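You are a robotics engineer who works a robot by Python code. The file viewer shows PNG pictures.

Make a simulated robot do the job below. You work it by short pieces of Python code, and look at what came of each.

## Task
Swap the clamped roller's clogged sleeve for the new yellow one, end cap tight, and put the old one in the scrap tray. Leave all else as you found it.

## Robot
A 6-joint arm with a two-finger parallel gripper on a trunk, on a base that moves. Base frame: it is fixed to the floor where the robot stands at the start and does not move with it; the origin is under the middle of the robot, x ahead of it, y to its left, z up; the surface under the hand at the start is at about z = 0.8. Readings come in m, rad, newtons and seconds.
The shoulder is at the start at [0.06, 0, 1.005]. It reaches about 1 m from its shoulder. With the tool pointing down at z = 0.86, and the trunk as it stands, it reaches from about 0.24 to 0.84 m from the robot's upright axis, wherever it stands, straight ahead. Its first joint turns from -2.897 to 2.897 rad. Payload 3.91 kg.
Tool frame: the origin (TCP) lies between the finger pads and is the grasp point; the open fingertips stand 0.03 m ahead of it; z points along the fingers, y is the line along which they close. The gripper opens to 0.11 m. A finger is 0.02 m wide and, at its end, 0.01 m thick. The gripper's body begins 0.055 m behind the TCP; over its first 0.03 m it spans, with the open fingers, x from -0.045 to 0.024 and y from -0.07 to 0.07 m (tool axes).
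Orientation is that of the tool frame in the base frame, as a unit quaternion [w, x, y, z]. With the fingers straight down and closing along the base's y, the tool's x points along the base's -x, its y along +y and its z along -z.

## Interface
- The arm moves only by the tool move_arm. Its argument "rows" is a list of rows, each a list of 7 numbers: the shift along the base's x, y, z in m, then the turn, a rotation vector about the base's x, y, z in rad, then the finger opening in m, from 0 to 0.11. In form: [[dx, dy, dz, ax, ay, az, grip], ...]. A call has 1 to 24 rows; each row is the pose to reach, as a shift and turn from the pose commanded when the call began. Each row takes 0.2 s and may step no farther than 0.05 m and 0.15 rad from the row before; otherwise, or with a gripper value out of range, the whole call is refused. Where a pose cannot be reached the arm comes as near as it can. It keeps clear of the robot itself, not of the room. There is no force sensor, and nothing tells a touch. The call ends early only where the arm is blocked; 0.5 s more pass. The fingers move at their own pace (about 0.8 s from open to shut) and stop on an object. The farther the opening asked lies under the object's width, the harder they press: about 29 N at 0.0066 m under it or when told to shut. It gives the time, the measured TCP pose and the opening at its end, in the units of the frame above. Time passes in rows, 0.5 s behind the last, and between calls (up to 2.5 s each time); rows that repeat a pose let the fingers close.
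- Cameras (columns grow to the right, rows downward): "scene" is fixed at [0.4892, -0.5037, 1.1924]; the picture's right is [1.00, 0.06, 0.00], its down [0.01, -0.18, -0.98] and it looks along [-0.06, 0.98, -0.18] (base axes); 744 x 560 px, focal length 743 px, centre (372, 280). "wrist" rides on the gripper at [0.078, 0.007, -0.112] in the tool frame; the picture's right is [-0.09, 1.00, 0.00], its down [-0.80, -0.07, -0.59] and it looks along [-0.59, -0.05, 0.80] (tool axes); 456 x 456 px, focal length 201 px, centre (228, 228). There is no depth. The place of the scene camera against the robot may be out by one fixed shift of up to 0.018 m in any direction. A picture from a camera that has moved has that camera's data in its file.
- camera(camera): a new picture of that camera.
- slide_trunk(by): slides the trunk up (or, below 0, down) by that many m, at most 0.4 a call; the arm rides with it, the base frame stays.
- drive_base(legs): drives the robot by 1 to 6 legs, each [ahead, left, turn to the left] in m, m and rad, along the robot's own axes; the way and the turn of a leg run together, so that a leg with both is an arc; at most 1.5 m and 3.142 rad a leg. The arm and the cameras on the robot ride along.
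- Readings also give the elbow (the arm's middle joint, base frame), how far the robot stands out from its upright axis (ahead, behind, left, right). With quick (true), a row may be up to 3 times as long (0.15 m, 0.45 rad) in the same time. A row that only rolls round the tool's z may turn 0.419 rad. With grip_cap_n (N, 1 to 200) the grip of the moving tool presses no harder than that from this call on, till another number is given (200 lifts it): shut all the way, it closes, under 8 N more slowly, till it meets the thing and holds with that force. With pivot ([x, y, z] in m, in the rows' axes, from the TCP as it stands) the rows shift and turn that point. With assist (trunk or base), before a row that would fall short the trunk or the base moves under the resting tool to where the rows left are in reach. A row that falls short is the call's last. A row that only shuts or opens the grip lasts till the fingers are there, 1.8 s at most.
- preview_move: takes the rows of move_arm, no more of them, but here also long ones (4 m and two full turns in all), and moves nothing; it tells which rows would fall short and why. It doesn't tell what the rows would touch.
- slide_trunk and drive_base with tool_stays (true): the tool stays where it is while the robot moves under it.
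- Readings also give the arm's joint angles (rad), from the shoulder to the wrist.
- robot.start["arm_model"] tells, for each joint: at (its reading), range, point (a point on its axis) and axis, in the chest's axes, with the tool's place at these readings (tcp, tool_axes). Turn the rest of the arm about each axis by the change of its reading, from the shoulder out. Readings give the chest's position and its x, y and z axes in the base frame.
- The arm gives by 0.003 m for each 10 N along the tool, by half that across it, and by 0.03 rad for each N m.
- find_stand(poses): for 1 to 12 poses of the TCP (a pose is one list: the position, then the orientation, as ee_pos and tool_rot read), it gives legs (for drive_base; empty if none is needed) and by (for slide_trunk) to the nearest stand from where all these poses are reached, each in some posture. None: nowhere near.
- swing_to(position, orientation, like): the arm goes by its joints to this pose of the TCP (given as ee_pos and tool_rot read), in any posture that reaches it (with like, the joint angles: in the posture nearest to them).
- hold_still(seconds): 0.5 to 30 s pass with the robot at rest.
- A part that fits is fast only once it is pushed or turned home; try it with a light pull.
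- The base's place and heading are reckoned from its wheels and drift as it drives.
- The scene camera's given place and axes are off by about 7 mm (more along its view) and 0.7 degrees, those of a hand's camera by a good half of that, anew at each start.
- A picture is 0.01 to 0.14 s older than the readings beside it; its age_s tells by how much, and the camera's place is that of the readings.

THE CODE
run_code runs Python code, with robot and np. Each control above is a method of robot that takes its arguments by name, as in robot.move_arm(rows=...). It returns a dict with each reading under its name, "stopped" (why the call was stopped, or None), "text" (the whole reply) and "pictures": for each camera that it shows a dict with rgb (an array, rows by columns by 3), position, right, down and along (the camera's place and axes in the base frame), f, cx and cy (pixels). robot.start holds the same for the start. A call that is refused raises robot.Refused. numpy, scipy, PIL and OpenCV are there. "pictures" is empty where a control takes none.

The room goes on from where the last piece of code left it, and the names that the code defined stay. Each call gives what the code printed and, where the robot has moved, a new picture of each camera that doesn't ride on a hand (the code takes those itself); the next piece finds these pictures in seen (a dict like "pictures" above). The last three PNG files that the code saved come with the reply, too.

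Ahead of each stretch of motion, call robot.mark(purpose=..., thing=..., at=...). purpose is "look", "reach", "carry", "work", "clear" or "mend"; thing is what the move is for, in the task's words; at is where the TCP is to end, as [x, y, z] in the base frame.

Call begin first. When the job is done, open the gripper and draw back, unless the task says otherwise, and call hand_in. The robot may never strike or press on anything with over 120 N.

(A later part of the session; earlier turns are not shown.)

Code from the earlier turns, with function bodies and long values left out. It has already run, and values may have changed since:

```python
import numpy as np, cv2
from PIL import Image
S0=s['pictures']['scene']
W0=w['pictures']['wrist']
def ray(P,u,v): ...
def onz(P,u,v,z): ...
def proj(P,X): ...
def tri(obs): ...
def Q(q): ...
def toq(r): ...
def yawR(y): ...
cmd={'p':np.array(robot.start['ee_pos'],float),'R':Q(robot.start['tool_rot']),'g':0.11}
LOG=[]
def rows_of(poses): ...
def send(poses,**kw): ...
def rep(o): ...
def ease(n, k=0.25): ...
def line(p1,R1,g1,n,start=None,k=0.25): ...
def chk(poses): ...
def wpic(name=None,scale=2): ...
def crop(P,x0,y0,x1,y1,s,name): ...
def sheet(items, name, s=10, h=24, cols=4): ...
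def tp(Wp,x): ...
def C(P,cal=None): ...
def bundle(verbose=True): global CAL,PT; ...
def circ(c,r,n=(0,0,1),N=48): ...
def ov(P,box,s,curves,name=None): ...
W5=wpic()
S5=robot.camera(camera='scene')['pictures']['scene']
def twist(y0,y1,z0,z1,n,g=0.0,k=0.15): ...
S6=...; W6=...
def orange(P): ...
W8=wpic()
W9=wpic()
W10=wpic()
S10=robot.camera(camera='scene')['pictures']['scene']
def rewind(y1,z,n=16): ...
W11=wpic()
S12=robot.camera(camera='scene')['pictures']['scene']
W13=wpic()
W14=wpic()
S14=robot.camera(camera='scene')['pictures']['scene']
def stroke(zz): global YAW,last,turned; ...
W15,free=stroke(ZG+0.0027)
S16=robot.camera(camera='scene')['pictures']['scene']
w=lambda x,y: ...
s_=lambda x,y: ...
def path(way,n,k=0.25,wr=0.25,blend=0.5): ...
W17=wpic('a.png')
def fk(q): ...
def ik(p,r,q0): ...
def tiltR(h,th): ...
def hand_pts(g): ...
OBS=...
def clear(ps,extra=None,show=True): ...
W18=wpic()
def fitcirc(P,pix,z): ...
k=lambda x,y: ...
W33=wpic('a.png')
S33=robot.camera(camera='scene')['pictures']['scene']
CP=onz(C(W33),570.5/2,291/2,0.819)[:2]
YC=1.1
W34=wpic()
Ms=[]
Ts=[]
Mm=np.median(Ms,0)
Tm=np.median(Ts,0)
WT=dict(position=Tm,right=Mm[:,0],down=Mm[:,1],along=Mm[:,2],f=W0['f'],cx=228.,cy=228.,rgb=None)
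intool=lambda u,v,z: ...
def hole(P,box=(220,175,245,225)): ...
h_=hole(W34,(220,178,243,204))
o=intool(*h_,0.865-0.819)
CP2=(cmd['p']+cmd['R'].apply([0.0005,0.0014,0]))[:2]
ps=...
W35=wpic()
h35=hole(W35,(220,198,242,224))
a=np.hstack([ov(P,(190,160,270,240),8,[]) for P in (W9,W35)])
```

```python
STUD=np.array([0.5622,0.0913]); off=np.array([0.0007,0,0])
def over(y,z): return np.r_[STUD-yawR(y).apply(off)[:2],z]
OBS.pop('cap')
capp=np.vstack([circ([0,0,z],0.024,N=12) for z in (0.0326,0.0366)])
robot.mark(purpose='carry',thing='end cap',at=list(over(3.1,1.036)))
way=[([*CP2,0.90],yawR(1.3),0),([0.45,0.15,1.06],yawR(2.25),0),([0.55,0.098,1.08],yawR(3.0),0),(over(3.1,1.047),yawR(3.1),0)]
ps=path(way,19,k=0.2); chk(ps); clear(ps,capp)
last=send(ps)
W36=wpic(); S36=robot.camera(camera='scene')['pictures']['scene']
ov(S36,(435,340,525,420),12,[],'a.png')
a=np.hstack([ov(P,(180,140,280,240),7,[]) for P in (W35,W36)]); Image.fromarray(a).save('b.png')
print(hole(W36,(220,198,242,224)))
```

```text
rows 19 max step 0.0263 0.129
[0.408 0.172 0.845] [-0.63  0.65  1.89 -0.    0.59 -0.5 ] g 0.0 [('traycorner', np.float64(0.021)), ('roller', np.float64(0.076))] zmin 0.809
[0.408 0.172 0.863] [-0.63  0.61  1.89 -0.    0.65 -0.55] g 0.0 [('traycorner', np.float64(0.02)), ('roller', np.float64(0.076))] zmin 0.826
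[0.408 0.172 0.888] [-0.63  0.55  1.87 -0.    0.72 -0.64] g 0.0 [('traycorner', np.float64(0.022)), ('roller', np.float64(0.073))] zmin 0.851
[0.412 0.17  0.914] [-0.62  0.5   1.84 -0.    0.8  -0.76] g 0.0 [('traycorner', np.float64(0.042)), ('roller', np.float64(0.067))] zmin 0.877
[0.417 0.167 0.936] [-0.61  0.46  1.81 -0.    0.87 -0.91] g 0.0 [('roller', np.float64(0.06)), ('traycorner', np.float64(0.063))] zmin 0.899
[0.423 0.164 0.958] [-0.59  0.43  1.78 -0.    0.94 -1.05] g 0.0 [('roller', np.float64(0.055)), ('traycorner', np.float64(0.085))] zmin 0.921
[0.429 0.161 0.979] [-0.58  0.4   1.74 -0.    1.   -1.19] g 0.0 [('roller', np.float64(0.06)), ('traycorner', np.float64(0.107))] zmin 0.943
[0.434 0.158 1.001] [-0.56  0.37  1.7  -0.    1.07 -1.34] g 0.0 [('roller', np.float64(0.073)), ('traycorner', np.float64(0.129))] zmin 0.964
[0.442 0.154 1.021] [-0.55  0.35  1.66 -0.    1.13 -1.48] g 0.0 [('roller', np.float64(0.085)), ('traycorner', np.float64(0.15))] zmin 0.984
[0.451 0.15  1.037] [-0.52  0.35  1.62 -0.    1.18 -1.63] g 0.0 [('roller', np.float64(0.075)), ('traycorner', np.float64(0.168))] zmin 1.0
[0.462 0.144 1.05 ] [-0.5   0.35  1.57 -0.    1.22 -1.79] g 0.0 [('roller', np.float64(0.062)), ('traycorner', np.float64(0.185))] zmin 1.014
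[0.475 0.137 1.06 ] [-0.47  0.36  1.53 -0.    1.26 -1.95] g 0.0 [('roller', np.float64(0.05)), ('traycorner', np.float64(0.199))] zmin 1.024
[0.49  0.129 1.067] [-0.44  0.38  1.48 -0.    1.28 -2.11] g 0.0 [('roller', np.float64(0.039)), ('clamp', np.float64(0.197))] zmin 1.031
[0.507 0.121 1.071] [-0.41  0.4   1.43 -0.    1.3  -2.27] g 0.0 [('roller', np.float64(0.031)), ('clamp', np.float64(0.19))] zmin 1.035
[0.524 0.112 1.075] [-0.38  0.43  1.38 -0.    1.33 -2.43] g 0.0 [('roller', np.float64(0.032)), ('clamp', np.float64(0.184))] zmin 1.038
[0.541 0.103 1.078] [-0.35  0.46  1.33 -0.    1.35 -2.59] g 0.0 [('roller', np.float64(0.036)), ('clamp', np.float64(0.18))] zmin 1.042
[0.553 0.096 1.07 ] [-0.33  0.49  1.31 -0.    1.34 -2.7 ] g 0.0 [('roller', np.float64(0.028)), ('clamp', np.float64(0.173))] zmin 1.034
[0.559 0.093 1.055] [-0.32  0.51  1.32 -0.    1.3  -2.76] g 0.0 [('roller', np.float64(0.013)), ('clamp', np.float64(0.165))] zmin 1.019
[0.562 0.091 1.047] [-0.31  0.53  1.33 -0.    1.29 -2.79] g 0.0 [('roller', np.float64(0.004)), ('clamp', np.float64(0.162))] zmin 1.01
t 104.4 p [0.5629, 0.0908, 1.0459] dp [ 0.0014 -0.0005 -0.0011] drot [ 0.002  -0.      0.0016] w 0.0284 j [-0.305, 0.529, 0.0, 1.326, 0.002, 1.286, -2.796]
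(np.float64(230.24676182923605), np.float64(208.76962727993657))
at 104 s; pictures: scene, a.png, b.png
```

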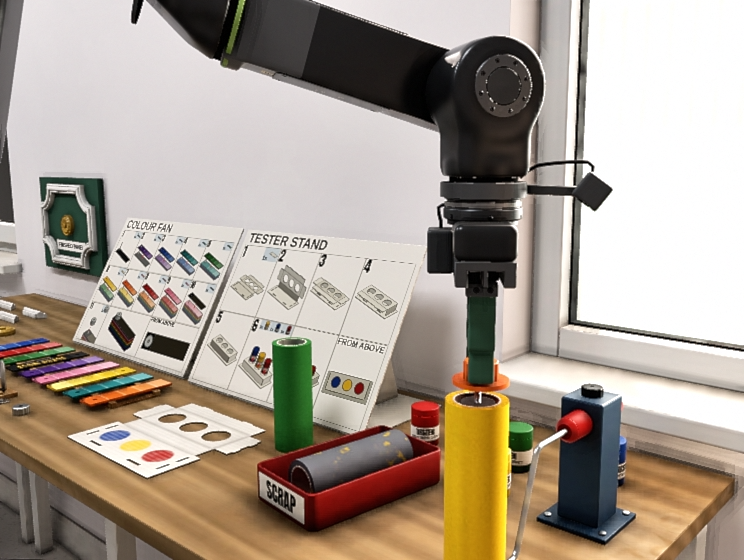

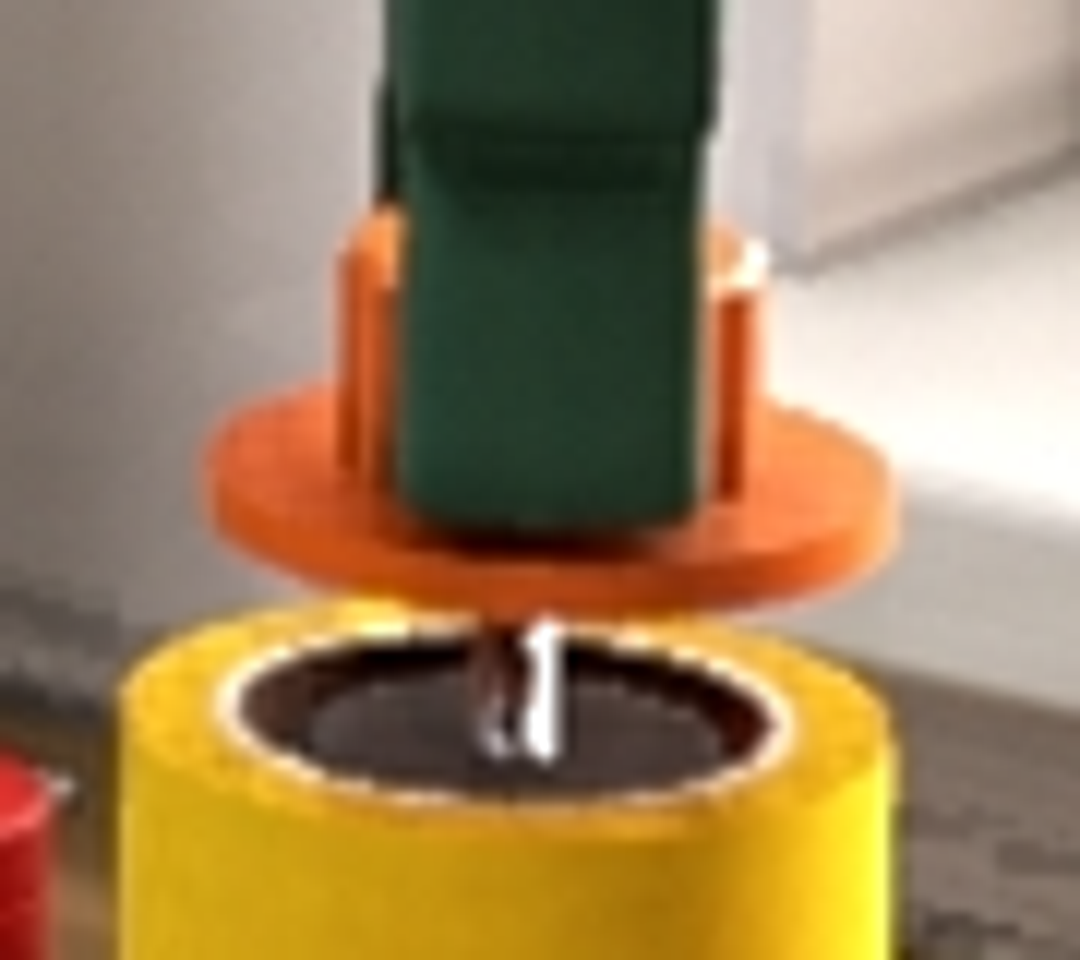

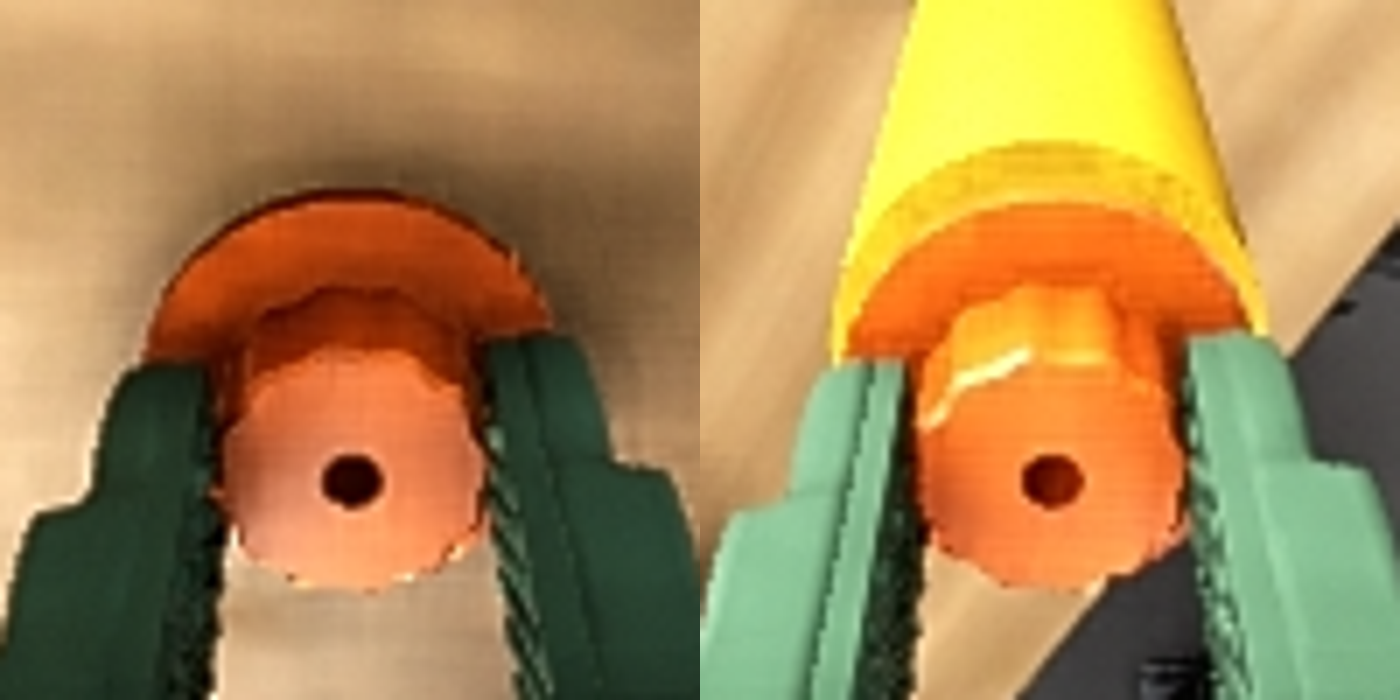

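```python
def flange(P,box=(440,355,520,412)):
    x0,y0,x1,y1=box; im=np.array(Image.fromarray(P['rgb'][y0:y1,x0:x1]).resize(((x1-x0)*8,(y1-y0)*8),Image.BICUBIC)).astype(float)
    m=(im[...,0]-im[...,1]>55)&(im[...,1]>im[...,2])&(im[...,1]<0.68*im[...,0])&(im[...,1]-im[...,2]>18)
    cols=np.where(m.sum(0)>12)[0]; c=int((cols[0]+cols[-1])/2)
    bot=np.mean([np.where(m[:,i])[0][-1] for i in range(c-40,c+40)])
    return np.round([x0+cols[0]/8,x0+(cols[-1]+1)/8,x0+(cols[0]+cols[-1]+1)/16,y0+(bot+1)/8],2)
for n,P in (('S0',S0),('S6',S6),('S10',S10),('S12',S12),('S14',S14),('S16',S16),('S36',S36)): print(n,flange(P))
corr=np.array([-0.0019,0.0004,0])
last=send([(over(3.1,1.045)+corr,yawR(3.1),0),(over(3.1,1.0428)+corr,yawR(3.1),0)])
W37=wpic(); S37=robot.camera(camera='scene')['pictures']['scene']
print(flange(S37),hole(W37,(220,198,242,224)))
ov(S37,(435,340,525,420),12,[],'a.png')
a=np.hstack([ov(P,(180,140,280,240),7,[]) for P in (W14,W37)]); Image.fromarray(a).save('b.png')
```

```text
S0 [448.75 504.75 476.75 407.8 ]
S6 [448.88 506.62 477.75 407.72]
S10 [448.62 505.62 477.12 406.58]
S12 [448.75 505.38 477.06 405.94]
S14 [448.62 505.5  477.06 405.12]
S16 [450.12 505.88 478.   398.83]
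S36 [451.88 507.75 479.81 392.55]
t 106.0 p [0.5607, 0.0915, 1.0431] dp [ 0.0011 -0.0002  0.0003] drot [ 0.002  -0.      0.0016] w 0.0284 j [-0.309, 0.525, 0.0, 1.34, 0.002, 1.274, -2.791]
[448.25 504.5  476.38 409.53] (np.float64(230.27974025974027), np.float64(208.78337662337663))
at 106 s; pictures: scene, a.png, b.png
```

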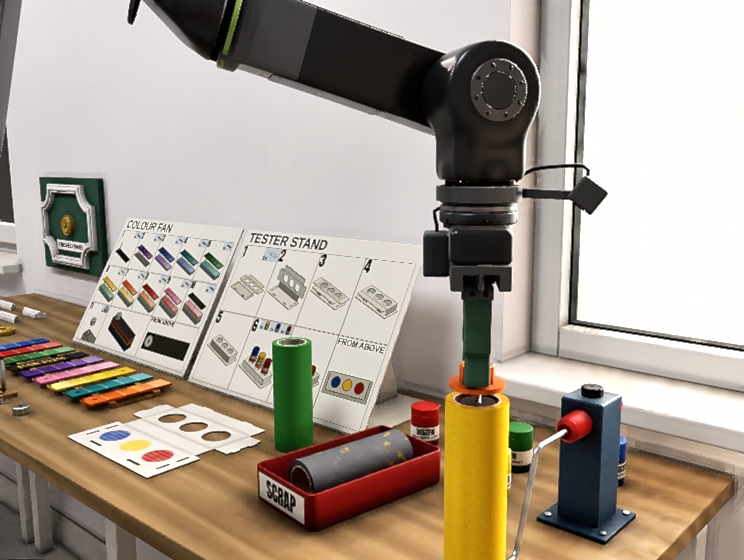

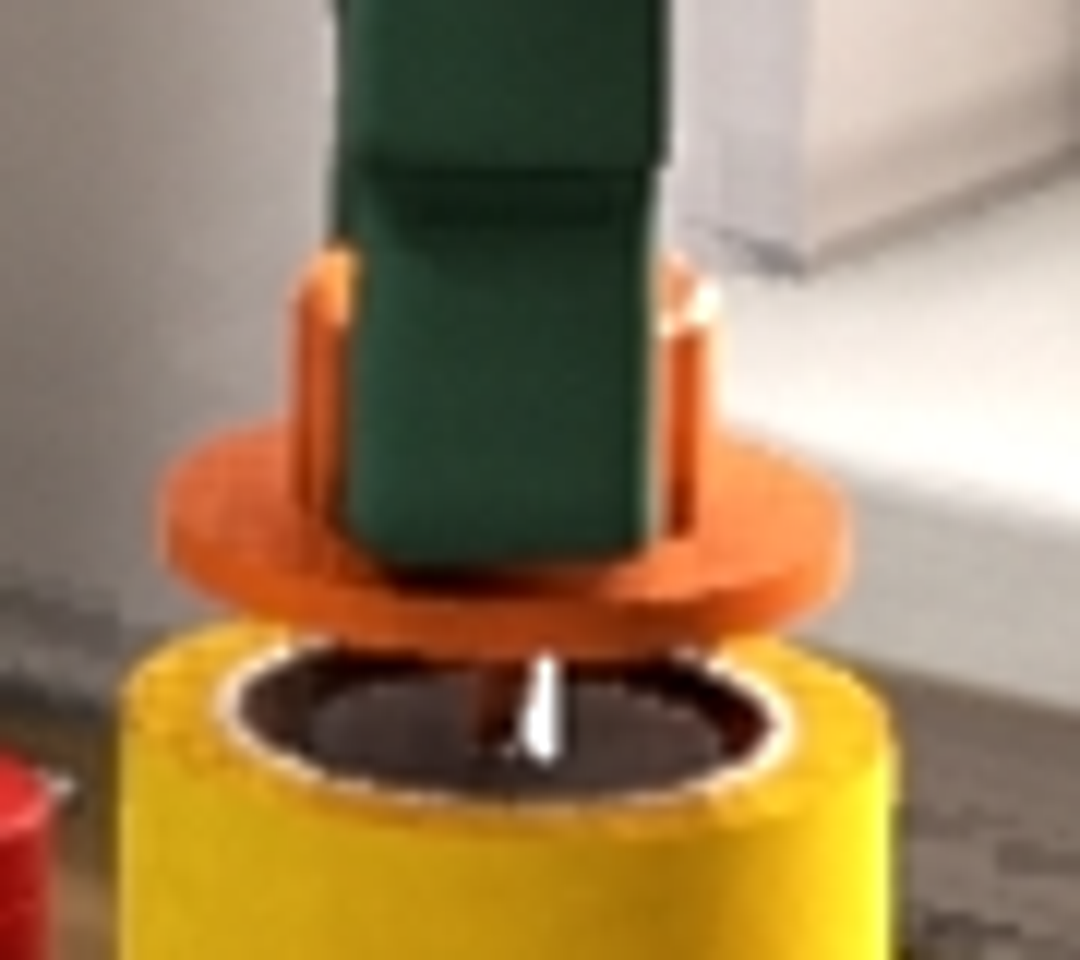

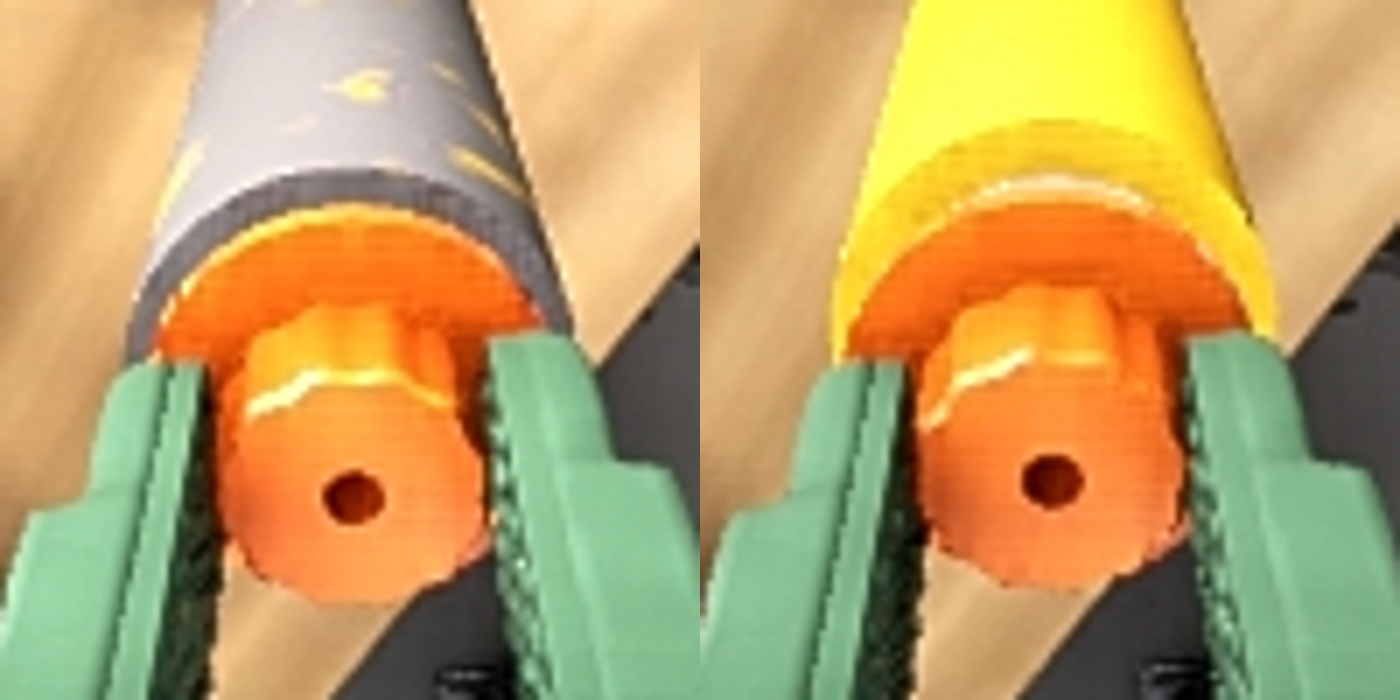

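```python
robot.mark(purpose='work',thing='end cap',at=list(over(3.1,1.034)))
corr=np.array([-0.0013,0.0001,0])
last=send([(over(3.1,z)+corr,yawR(3.1),0) for z in (1.0405,1.038,1.036,1.034)])
W38=wpic(); S38=robot.camera(camera='scene')['pictures']['scene']
print(flange(S38),hole(W38,(220,198,242,224)))
a=np.vstack([ov(P,(435,360,525,420),10,[]) for P in (S14,S38)]); Image.fromarray(a).save('a.png')
```

```text
t 107.0 p [0.5601, 0.0917, 1.0365] dp [-0.0001  0.0003  0.0025] drot [ 0.0001  0.004  -0.0024] w 0.0284 j [-0.307, 0.538, 0.0, 1.346, 0.002, 1.26, -2.791]
[448.75 505.25 477.   404.71] (np.float64(230.34286865431105), np.float64(208.742277733011))
at 107 s; pictures: scene, a.png
```

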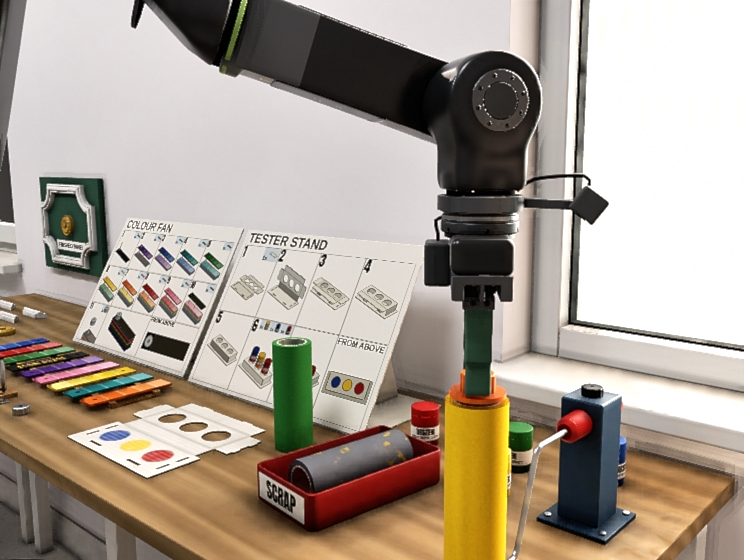

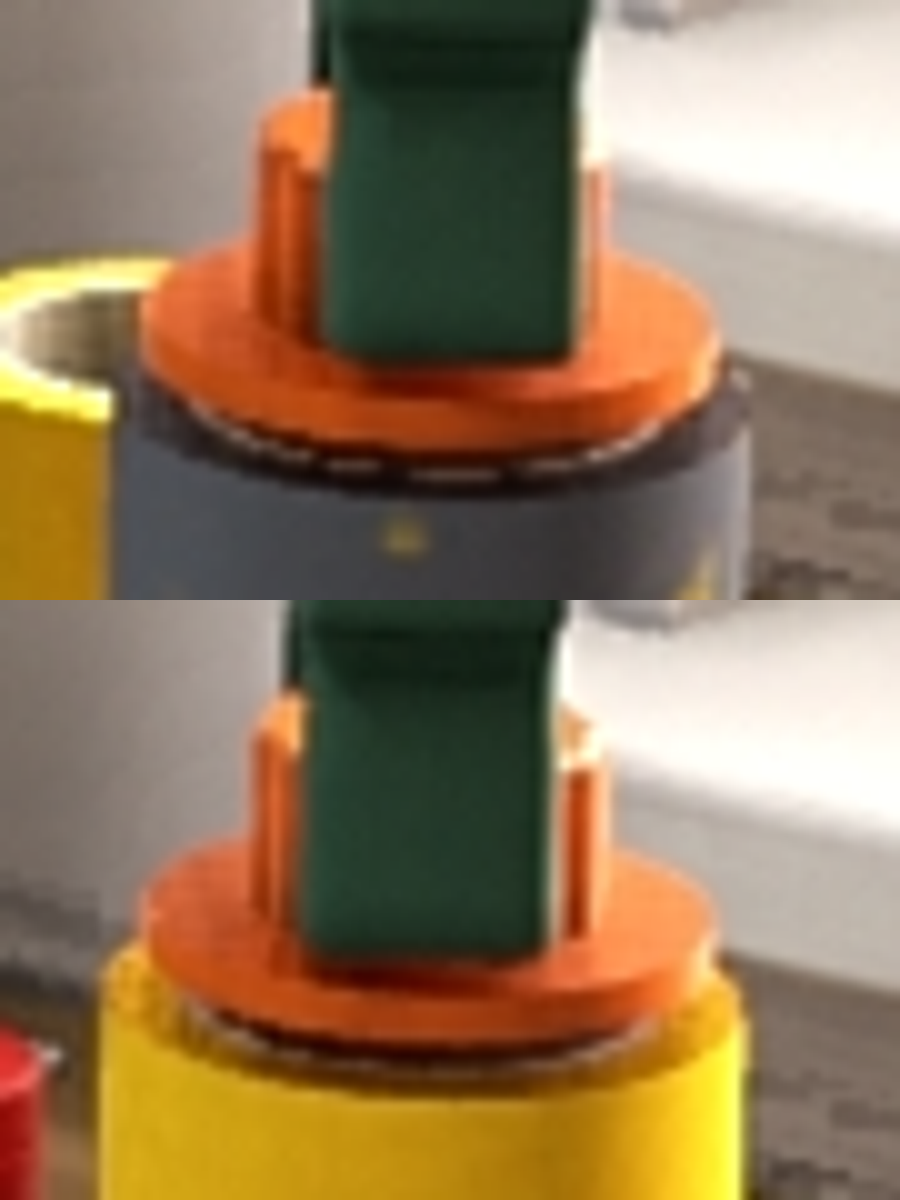

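```python
STUD=np.array([0.5619,0.0912]); off=np.array([0.0016,0,0])
robot.mark(purpose='work',thing='end cap',at=list(over(-2.55,1.0335)))
ps=[(over(3.1+(-2.55-3.1)*s,1.034-0.0005*s),yawR(3.1+(-2.55-3.1)*s),0.0) for s in ease(21,0.15)]
chk(ps); last=send(ps); YAW=-2.55; tight=5.65
W39=wpic(); S39=robot.camera(camera='scene')['pictures']['scene']
print(flange(S39),hole(W39,(220,198,242,224)))
a=np.vstack([ov(P,(435,360,525,420),10,[]) for P in (S38,S39)]); Image.fromarray(a).save('a.png')
a=np.hstack([ov(P,(190,160,270,240),8,[]) for P in (W38,W39)]); Image.fromarray(a).save('b.png')
```

```text
rows 21 max step 0.0005 0.302
t 111.6 p [0.5603, 0.0896, 1.0343] dp [-0.0003 -0.0007  0.0008] drot [ 0.0013  0.0025 -0.005 ] w 0.0284 j [-0.305, 0.538, 0.0, 1.349, 0.002, 1.255, 2.861]
[448.88 505.   476.94 405.9 ] (np.float64(230.41520551882724), np.float64(208.48275366484623))
at 112 s; pictures: scene, a.png, b.png
```

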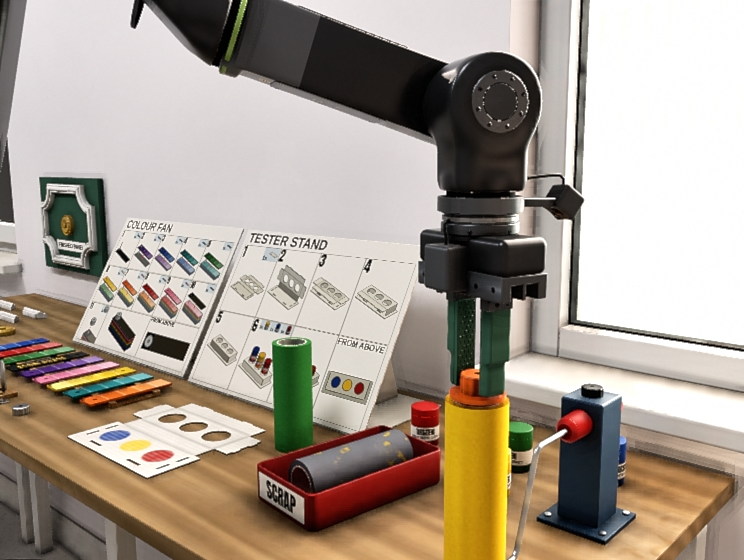

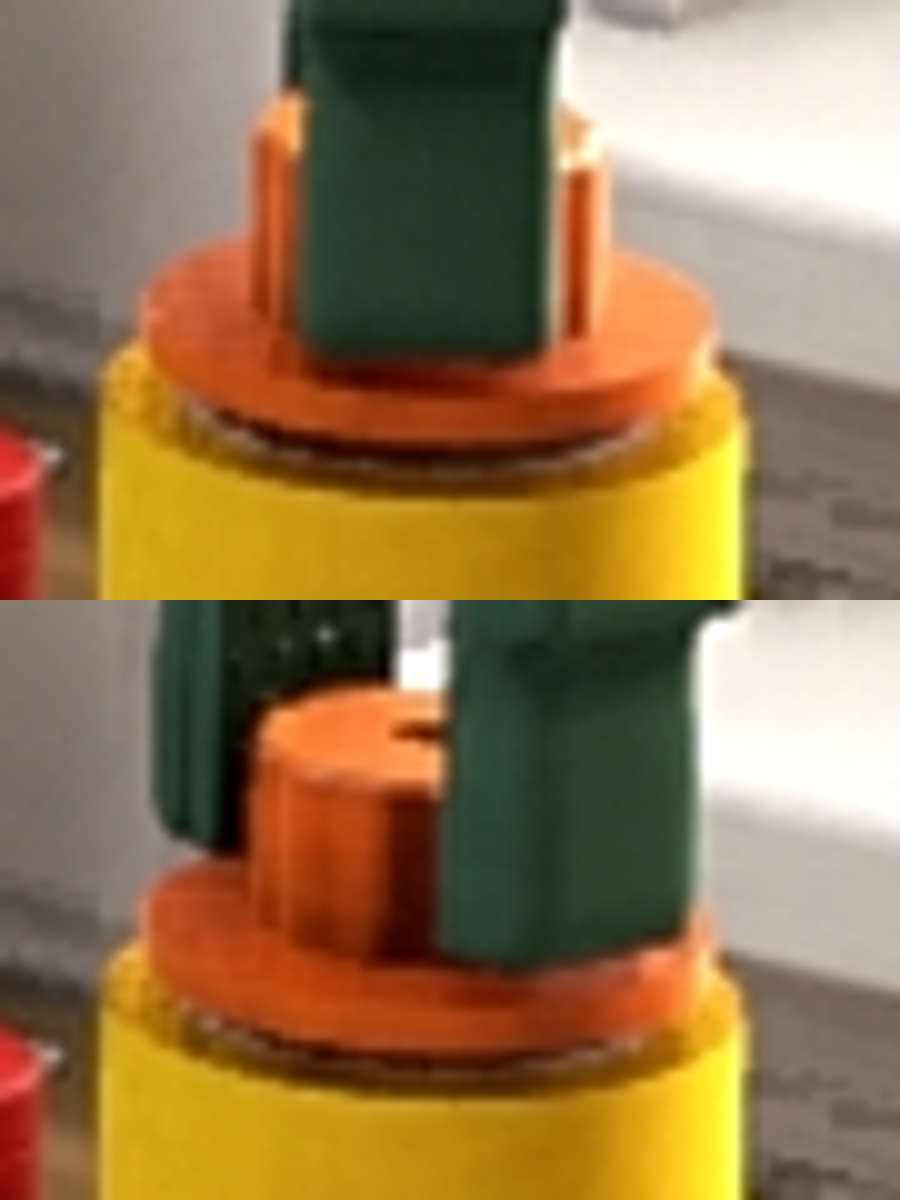

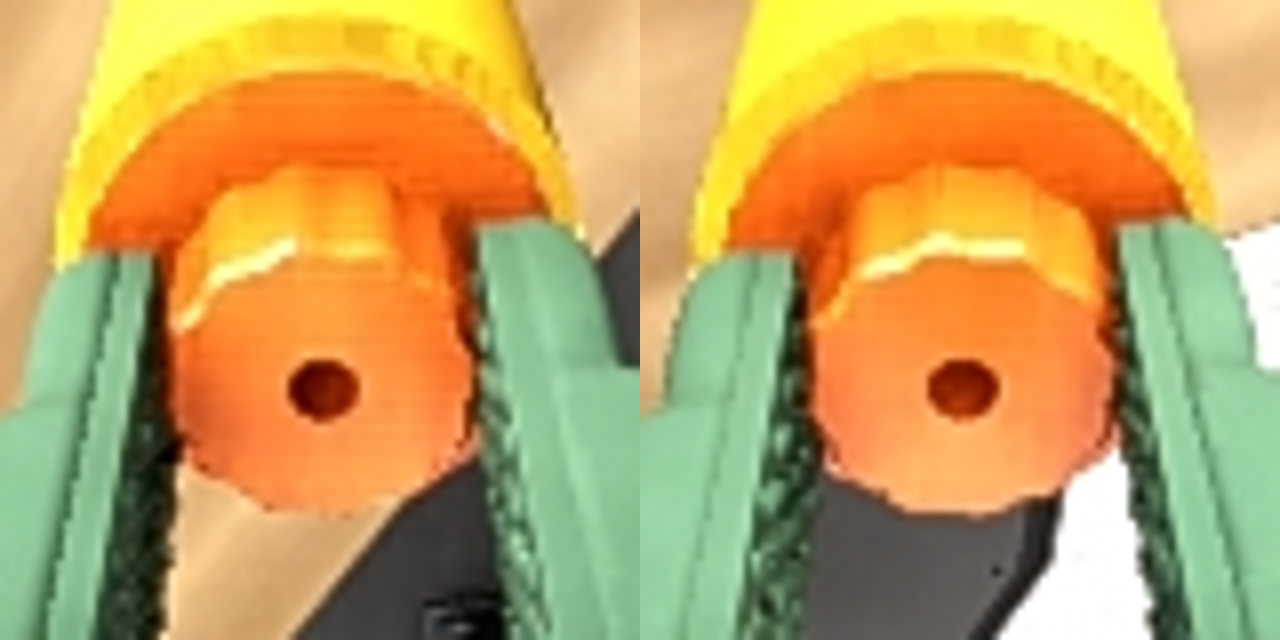

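```python
AX=np.array([0.5620,0.0911])
def regrip(z,y1=3.1,n=16):
    global last,YAW
    y0=YAW; p0=cmd['p'].copy(); p1=np.r_[AX,z]
    ps=[(p0,yawR(y0),0.044)]
    ps+=[(p0+(p1-p0)*min(1,2*s),yawR(y0+(y1-y0)*s),0.044) for s in ease(n,0.15)]
    ps+=[(p1,yawR(y1),0.0)]
    last=send(ps); YAW=y1
def screw(y1,dz,n):
    global last,YAW,tight
    z=cmd['p'][2]; last=send(twist(YAW,y1,z,z-dz,n)); tight+=YAW-y1; YAW=y1
    print('turns',round(tight/2/np.pi,2))
pics=[];sp=[]
for z in (1.0343,1.0334):
    robot.mark(purpose='work',thing='end cap',at=[*AX,z-0.0015])
    regrip(z); pics.append(wpic())
    screw(-2.55,0.0015,20); pics.append(wpic()); sp.append(robot.camera(camera='scene')['pictures']['scene'])
    print(flange(sp[-1]),hole(pics[-1],(220,198,242,224)))
    if last['stopped']: break
a=np.vstack([ov(P,(435,360,525,420),10,[]) for P in sp]); Image.fromarray(a).save('a.png')
a=np.hstack([ov(P,(200,170,260,235),6,[]) for P in pics]); Image.fromarray(a).save('b.png')
```

```text
t 116.7 p [0.5622, 0.0909, 1.0339] dp [ 0.0002 -0.0002 -0.0004] drot [-0.0039  0.0041  0.0036] w 0.0288 j [-0.309, 0.543, 0.0, 1.344, -0.003, 1.26, -2.793]
t 121.1 p [0.5612, 0.0919, 1.033] dp [-0.0008  0.0008  0.0002] drot [-0.0013 -0.0025 -0.0012] w 0.0288 j [-0.307, 0.541, 0.0, 1.349, -0.002, 1.25, 2.861]
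turns 1.8
[448.88 506.75 477.81 406.87] (np.float64(230.71034801355097), np.float64(210.5030797659378))
t 126.4 p [0.5633, 0.0904, 1.0337] dp [ 0.0013 -0.0007  0.0003] drot [-0.006   0.0021  0.0056] w 0.0289 j [-0.309, 0.543, 0.0, 1.346, -0.003, 1.257, -2.794]
t 130.9 p [0.5625, 0.0916, 1.0327] dp [0.0005 0.0005 0.0008] drot [ 0.0012 -0.0038 -0.0031] w 0.0289 j [-0.307, 0.541, 0.0, 1.351, 0.0, 1.246, 2.861]
turns 2.7
[448.75 504.62 476.69 407.95] (np.float64(230.6089318044659), np.float64(210.45202172601086))
at 131 s; pictures: scene, a.png, b.png
```

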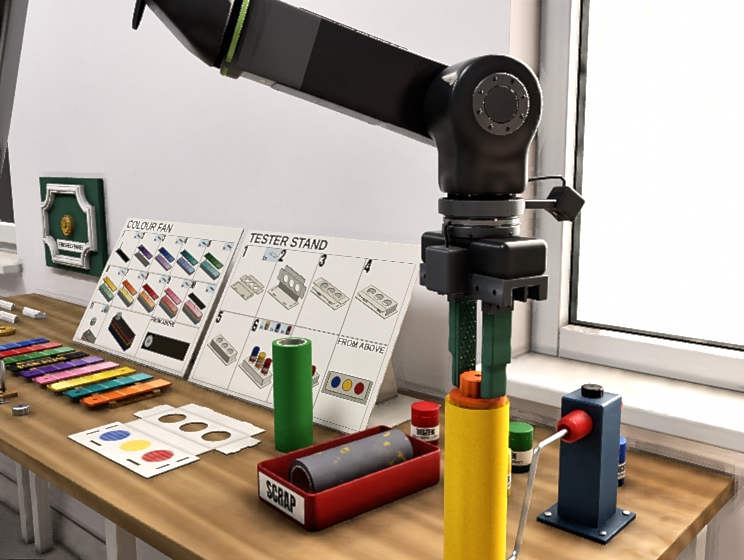

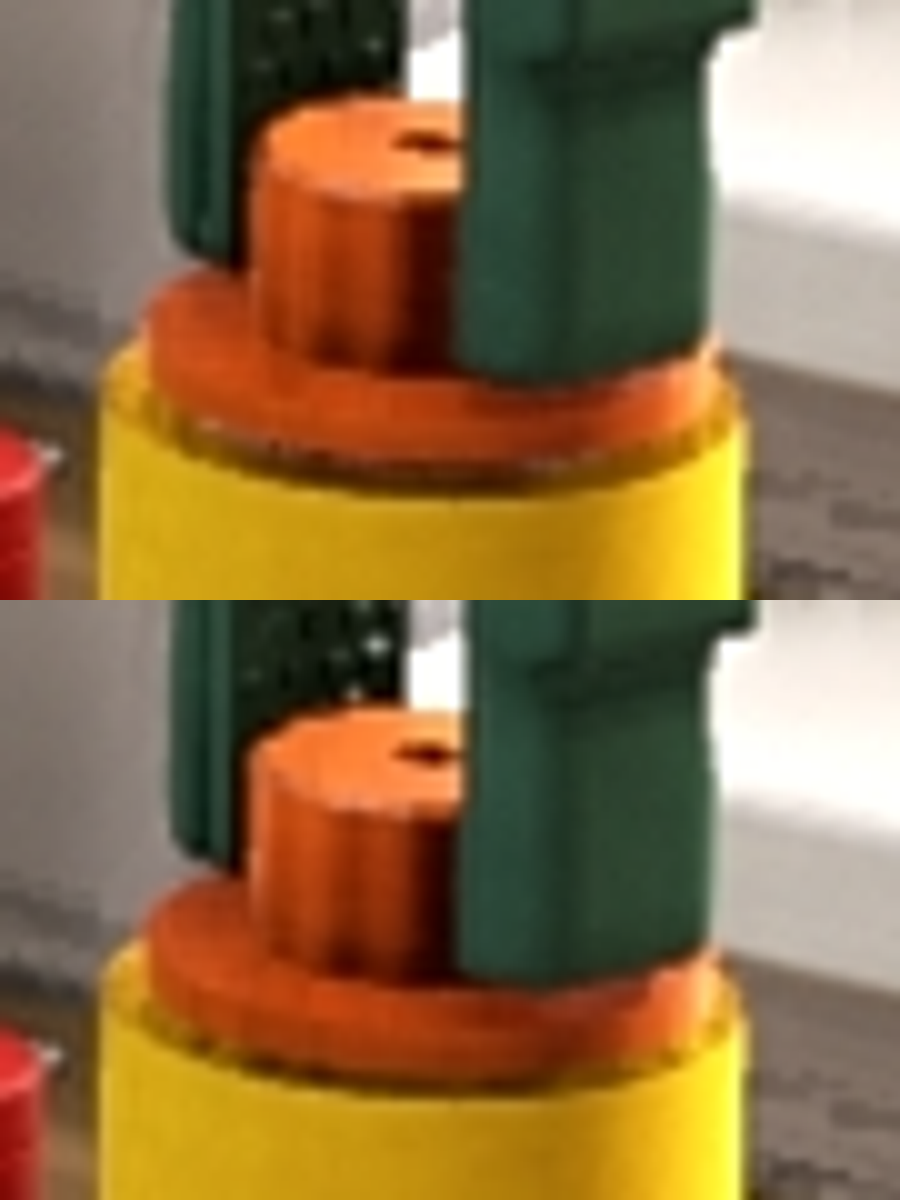

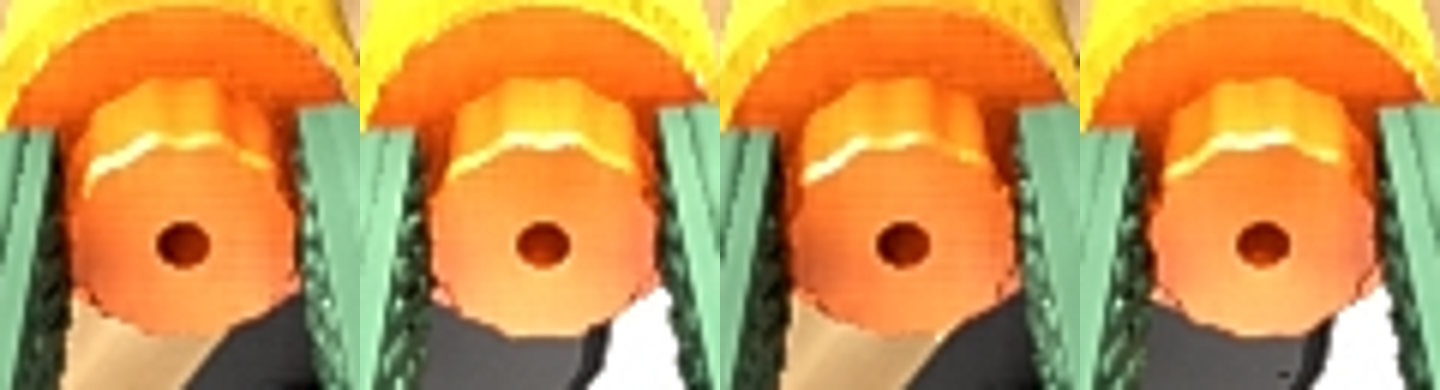

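```python
from scipy.ndimage import map_coordinates
def unroll(P):
    h_=hole(P,(220,198,242,224)); c=intool(*h_,0.0172)
    th=np.radians(np.arange(0,360,1.5)); rr=np.linspace(0.011,0.018,36)
    Wc=C(WT); X=c+np.stack([np.outer(rr,np.cos(th)),np.outer(rr,np.sin(th)),np.zeros((len(rr),len(th)))],-1)
    d=X-Wc['position']; z=d@Wc['along']; u=228+Wc['f']*(d@Wc['right'])/z; v=228+Wc['f']*(d@Wc['down'])/z
    im=np.stack([map_coordinates(P['rgb'][...,k].astype(float),[v-.5,u-.5],order=3) for k in range(3)],-1)
    return th,rr,im
def phase(P):
    th,rr,im=unroll(P); sel=(th>np.radians(120))&(th<np.radians(240))
    f=(im[...,0]-im[...,2]); f=f[:,sel]; top=f[:6].mean(0); 
    e=np.array([rr[np.argmax(f[:,i]<0.5*top[i])] for i in range(f.shape[1])]); e=np.array([np.clip(f[:,i]/top[i],0,1).sum() for i in range(f.shape[1])])
    t=th[sel]; A=np.c_[np.ones(len(t)),t-np.pi,(t-np.pi)**2,np.cos(12*t),np.sin(12*t)]; s=np.linalg.lstsq(A,e,rcond=None)[0]
    return round(np.degrees(np.arctan2(s[4],s[3]))/12,1),round(np.hypot(s[3],s[4]),2)
def strip(Ps,name):
    Image.fromarray(np.vstack([np.pad(np.clip(cv2.resize(unroll(P)[2],None,fx=5,fy=3),0,255).astype(np.uint8),((2,2),(0,0),(0,0))) for P in Ps])).save(name)
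print([phase(P) for P in (W5,W6,W8,W9,W10,W38,W39,*pics)])
z=1.0326
robot.mark(purpose='work',thing='end cap',at=[*AX,z-0.0015])
regrip(z); Wa=wpic()
screw(-2.55,0.0015,20); Wb=wpic(); S40=robot.camera(camera='scene')['pictures']['scene']
print(flange(S40),phase(Wa),phase(Wb))
strip(pics+[Wa,Wb],'a.png')
a=np.vstack([ov(P,(435,360,525,420),10,[]) for P in (S5,S40)]); Image.fromarray(a).save('b.png')
```

```text
[(np.float64(1.3), np.float64(1.37)), (np.float64(1.0), np.float64(0.42)), (np.float64(5.8), np.float64(1.46)), (np.float64(9.5), np.float64(0.76)), (np.float64(6.8), np.float64(0.73)), (np.float64(-5.0), np.float64(0.34)), (np.float64(-2.6), np.float64(1.32)), (np.float64(-5.8), np.float64(0.12)), (np.float64(-7.5), np.float64(0.46)), (np.float64(8.3), np.float64(0.15)), (np.float64(10.8), np.float64(0.57))]
t 136.1 p [0.5629, 0.0913, 1.0329] dp [0.0009 0.0002 0.0003] drot [-0.0019  0.004   0.0016] w 0.0288 j [-0.307, 0.545, 0.0, 1.344, 0.0, 1.257, -2.796]
t 140.5 p [0.5622, 0.0905, 1.0309] dp [ 0.0002 -0.0006 -0.0002] drot [-0.0007 -0.0044 -0.0012] w 0.0287 j [-0.309, 0.541, 0.0, 1.351, -0.002, 1.244, 2.862]
turns 3.6
[449.   504.88 476.94 409.16] (np.float64(6.2), np.float64(0.8)) (np.float64(5.5), np.float64(1.84))
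at 140 s; pictures: scene, a.png, b.png
```

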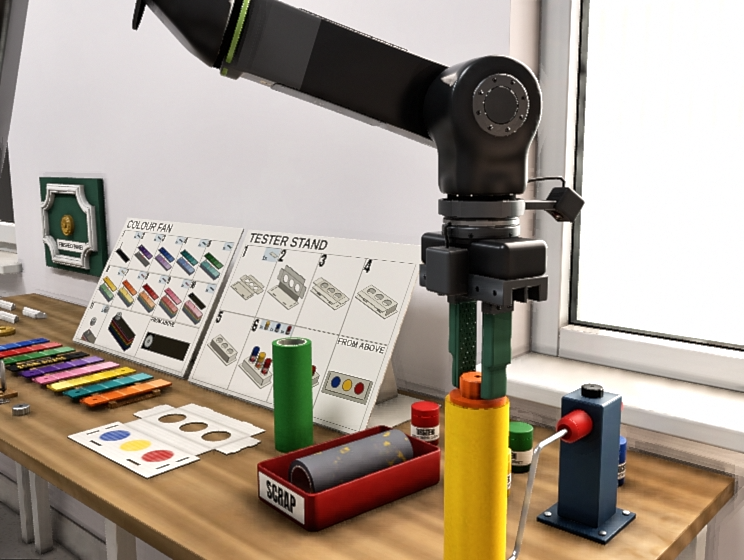

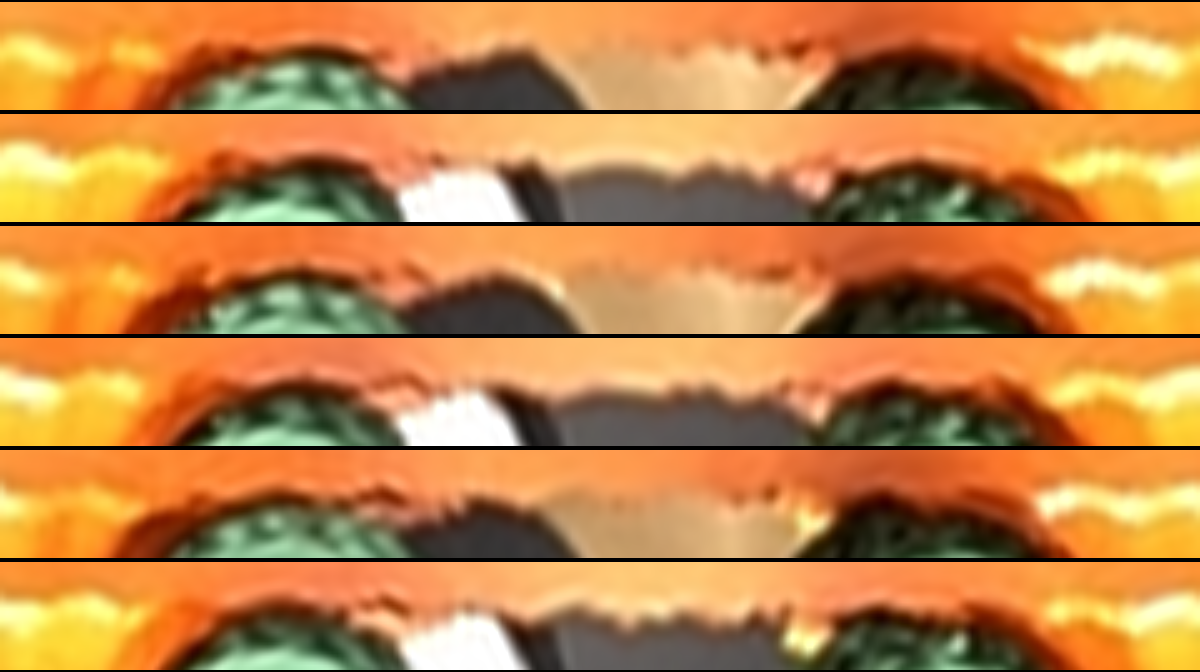

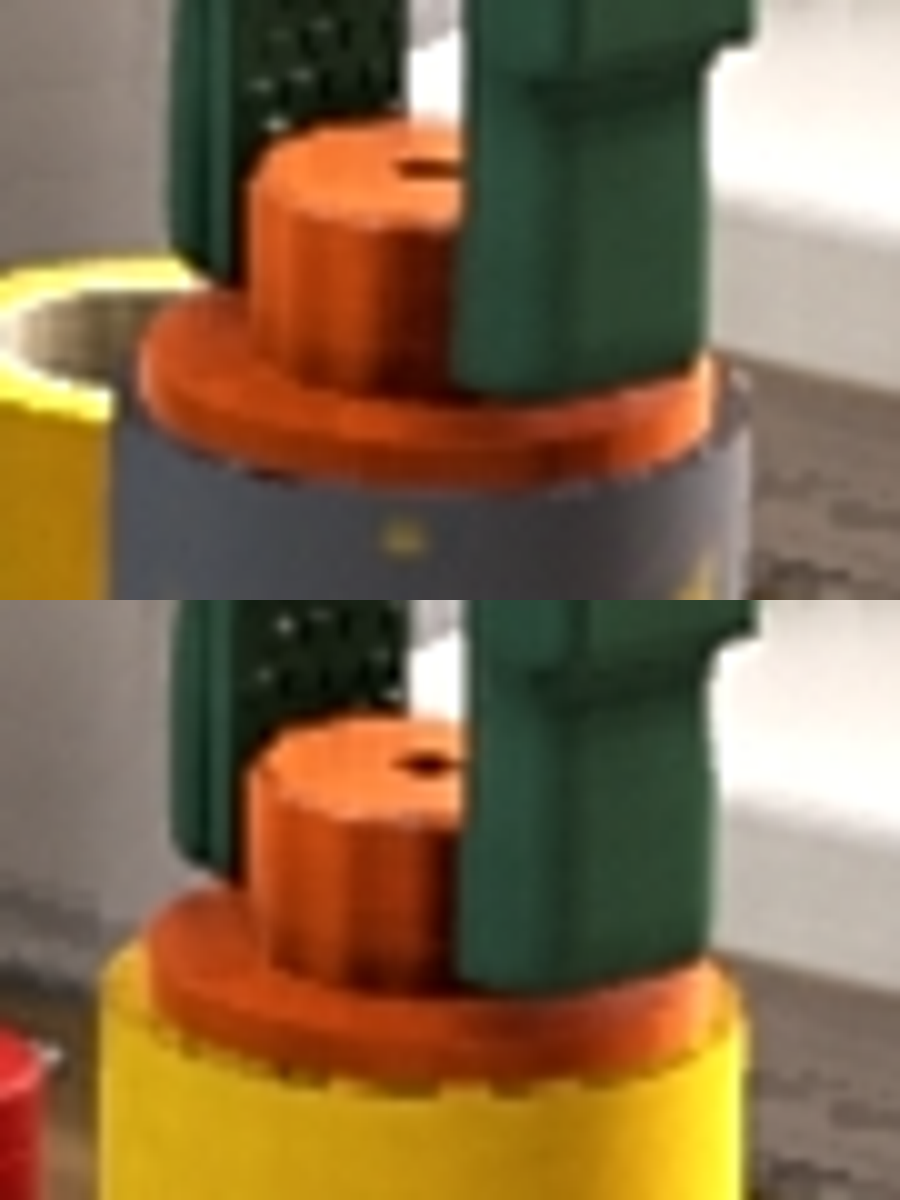

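```python
z=1.0318
robot.mark(purpose='work',thing='end cap',at=[*AX,z-0.001])
regrip(z,1.6,13); Wc0=wpic(); Sc0=robot.camera(camera='scene')['pictures']['scene']
screw(-1.2,0.0007,12); Wc1=wpic(); Sc1=robot.camera(camera='scene')['pictures']['scene']
print(phase(Wc0),phase(Wc1))
strip([Wc0,Wc1],'a.png')
a=np.vstack([ov(P,(435,360,525,420),8,[]) for P in (S0,Sc0,Sc1)]); Image.fromarray(a).save('b.png')
a=np.hstack([ov(P,(200,170,260,235),10,[]) for P in (Wc0,Wc1)]); Image.fromarray(a).save('c.png')
```

```text
t 144.9 p [0.5614, 0.0921, 1.0313] dp [-0.0006  0.001  -0.0005] drot [0.0014 0.0043 0.0019] w 0.0285 j [-0.307, 0.546, 0.0, 1.347, 0.0, 1.253, -1.295]
t 147.7 p [0.5618, 0.0908, 1.032] dp [-0.0002 -0.0003  0.0009] drot [-0.0022  0.0039  0.009 ] w 0.0282 j [-0.307, 0.545, 0.0, 1.351, -0.002, 1.248, 1.497]
turns 4.04
(np.float64(-12.5), np.float64(0.1)) (np.float64(3.5), np.float64(1.34))
at 148 s; pictures: scene, a.png, b.png, c.png
```

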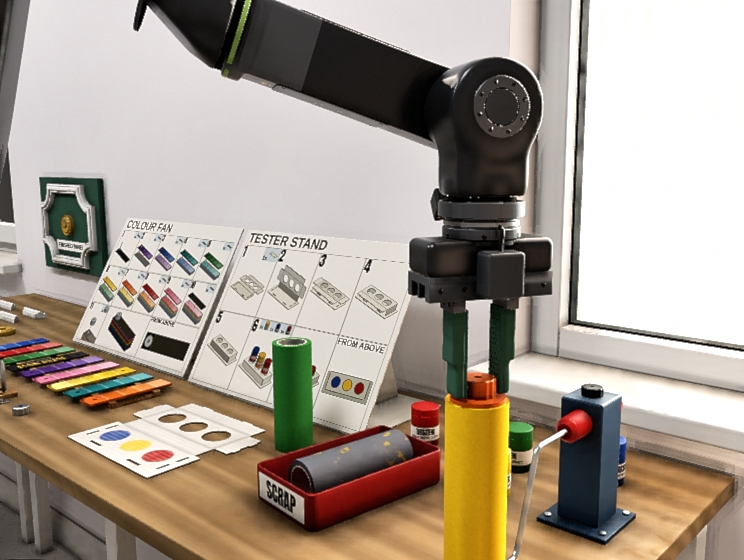

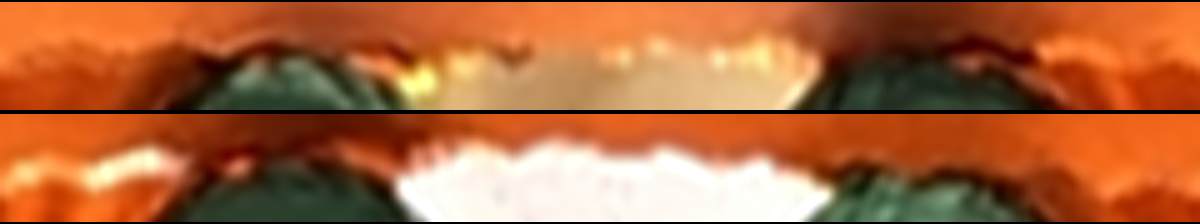

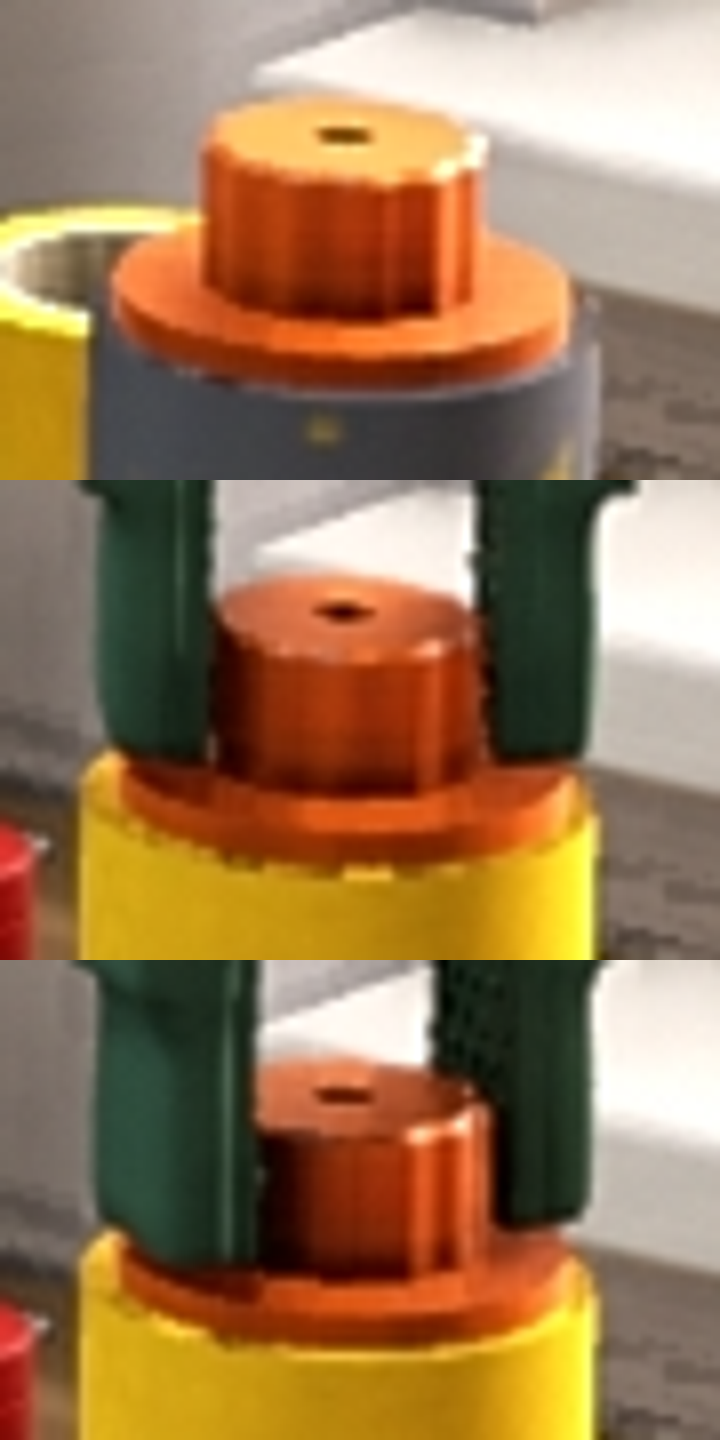

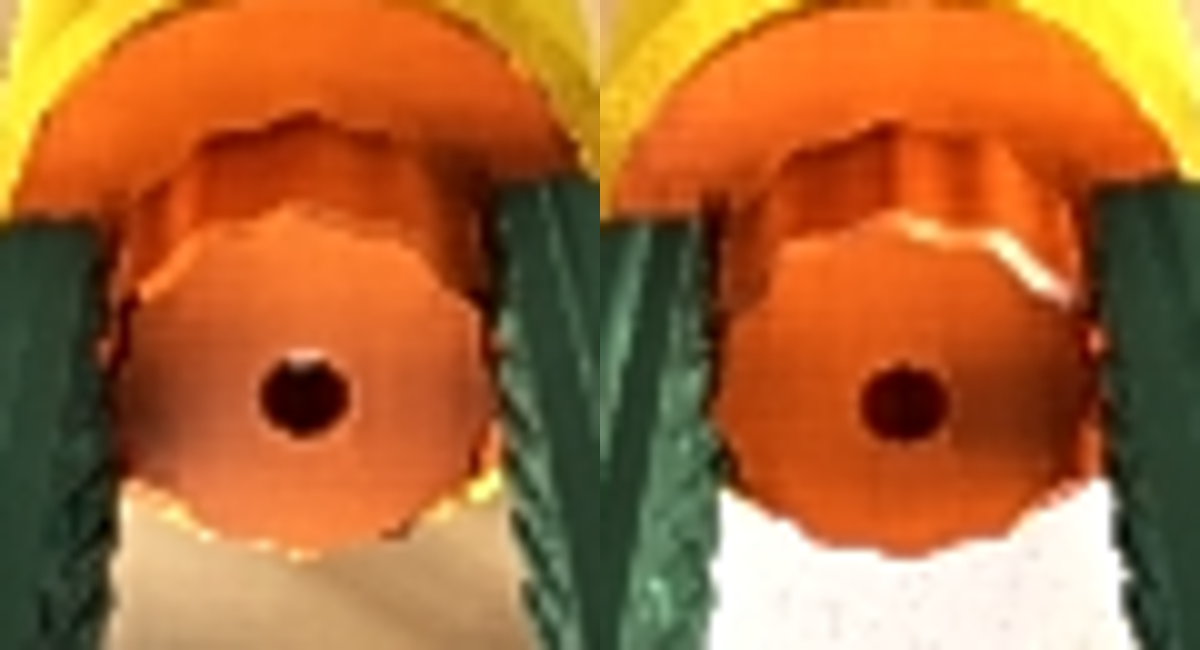

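```python
screw(-1.2-0.785,0.0,6); Wc2=wpic(); Sc2=robot.camera(camera='scene')['pictures']['scene']
print(phase(Wc1),phase(Wc2))
a=np.vstack([ov(P,(450,365,510,410),12,[]) for P in (Sc1,Sc2)]); Image.fromarray(a).save('b.png')
a=np.hstack([ov(P,(200,170,260,235),10,[]) for P in (Wc1,Wc2)]); Image.fromarray(a).save('c.png')
```

```text
t 149.2 p [0.5641, 0.0925, 1.0311] dp [ 0.0021  0.0014 -0.    ] drot [-0.0044 -0.0005  0.0183] w 0.0285 j [-0.311, 0.545, 0.0, 1.351, -0.003, 1.246, 2.279]
turns 4.17
(np.float64(3.5), np.float64(1.34)) (np.float64(-3.5), np.float64(1.27))
at 149 s; pictures: scene, b.png, c.png
```

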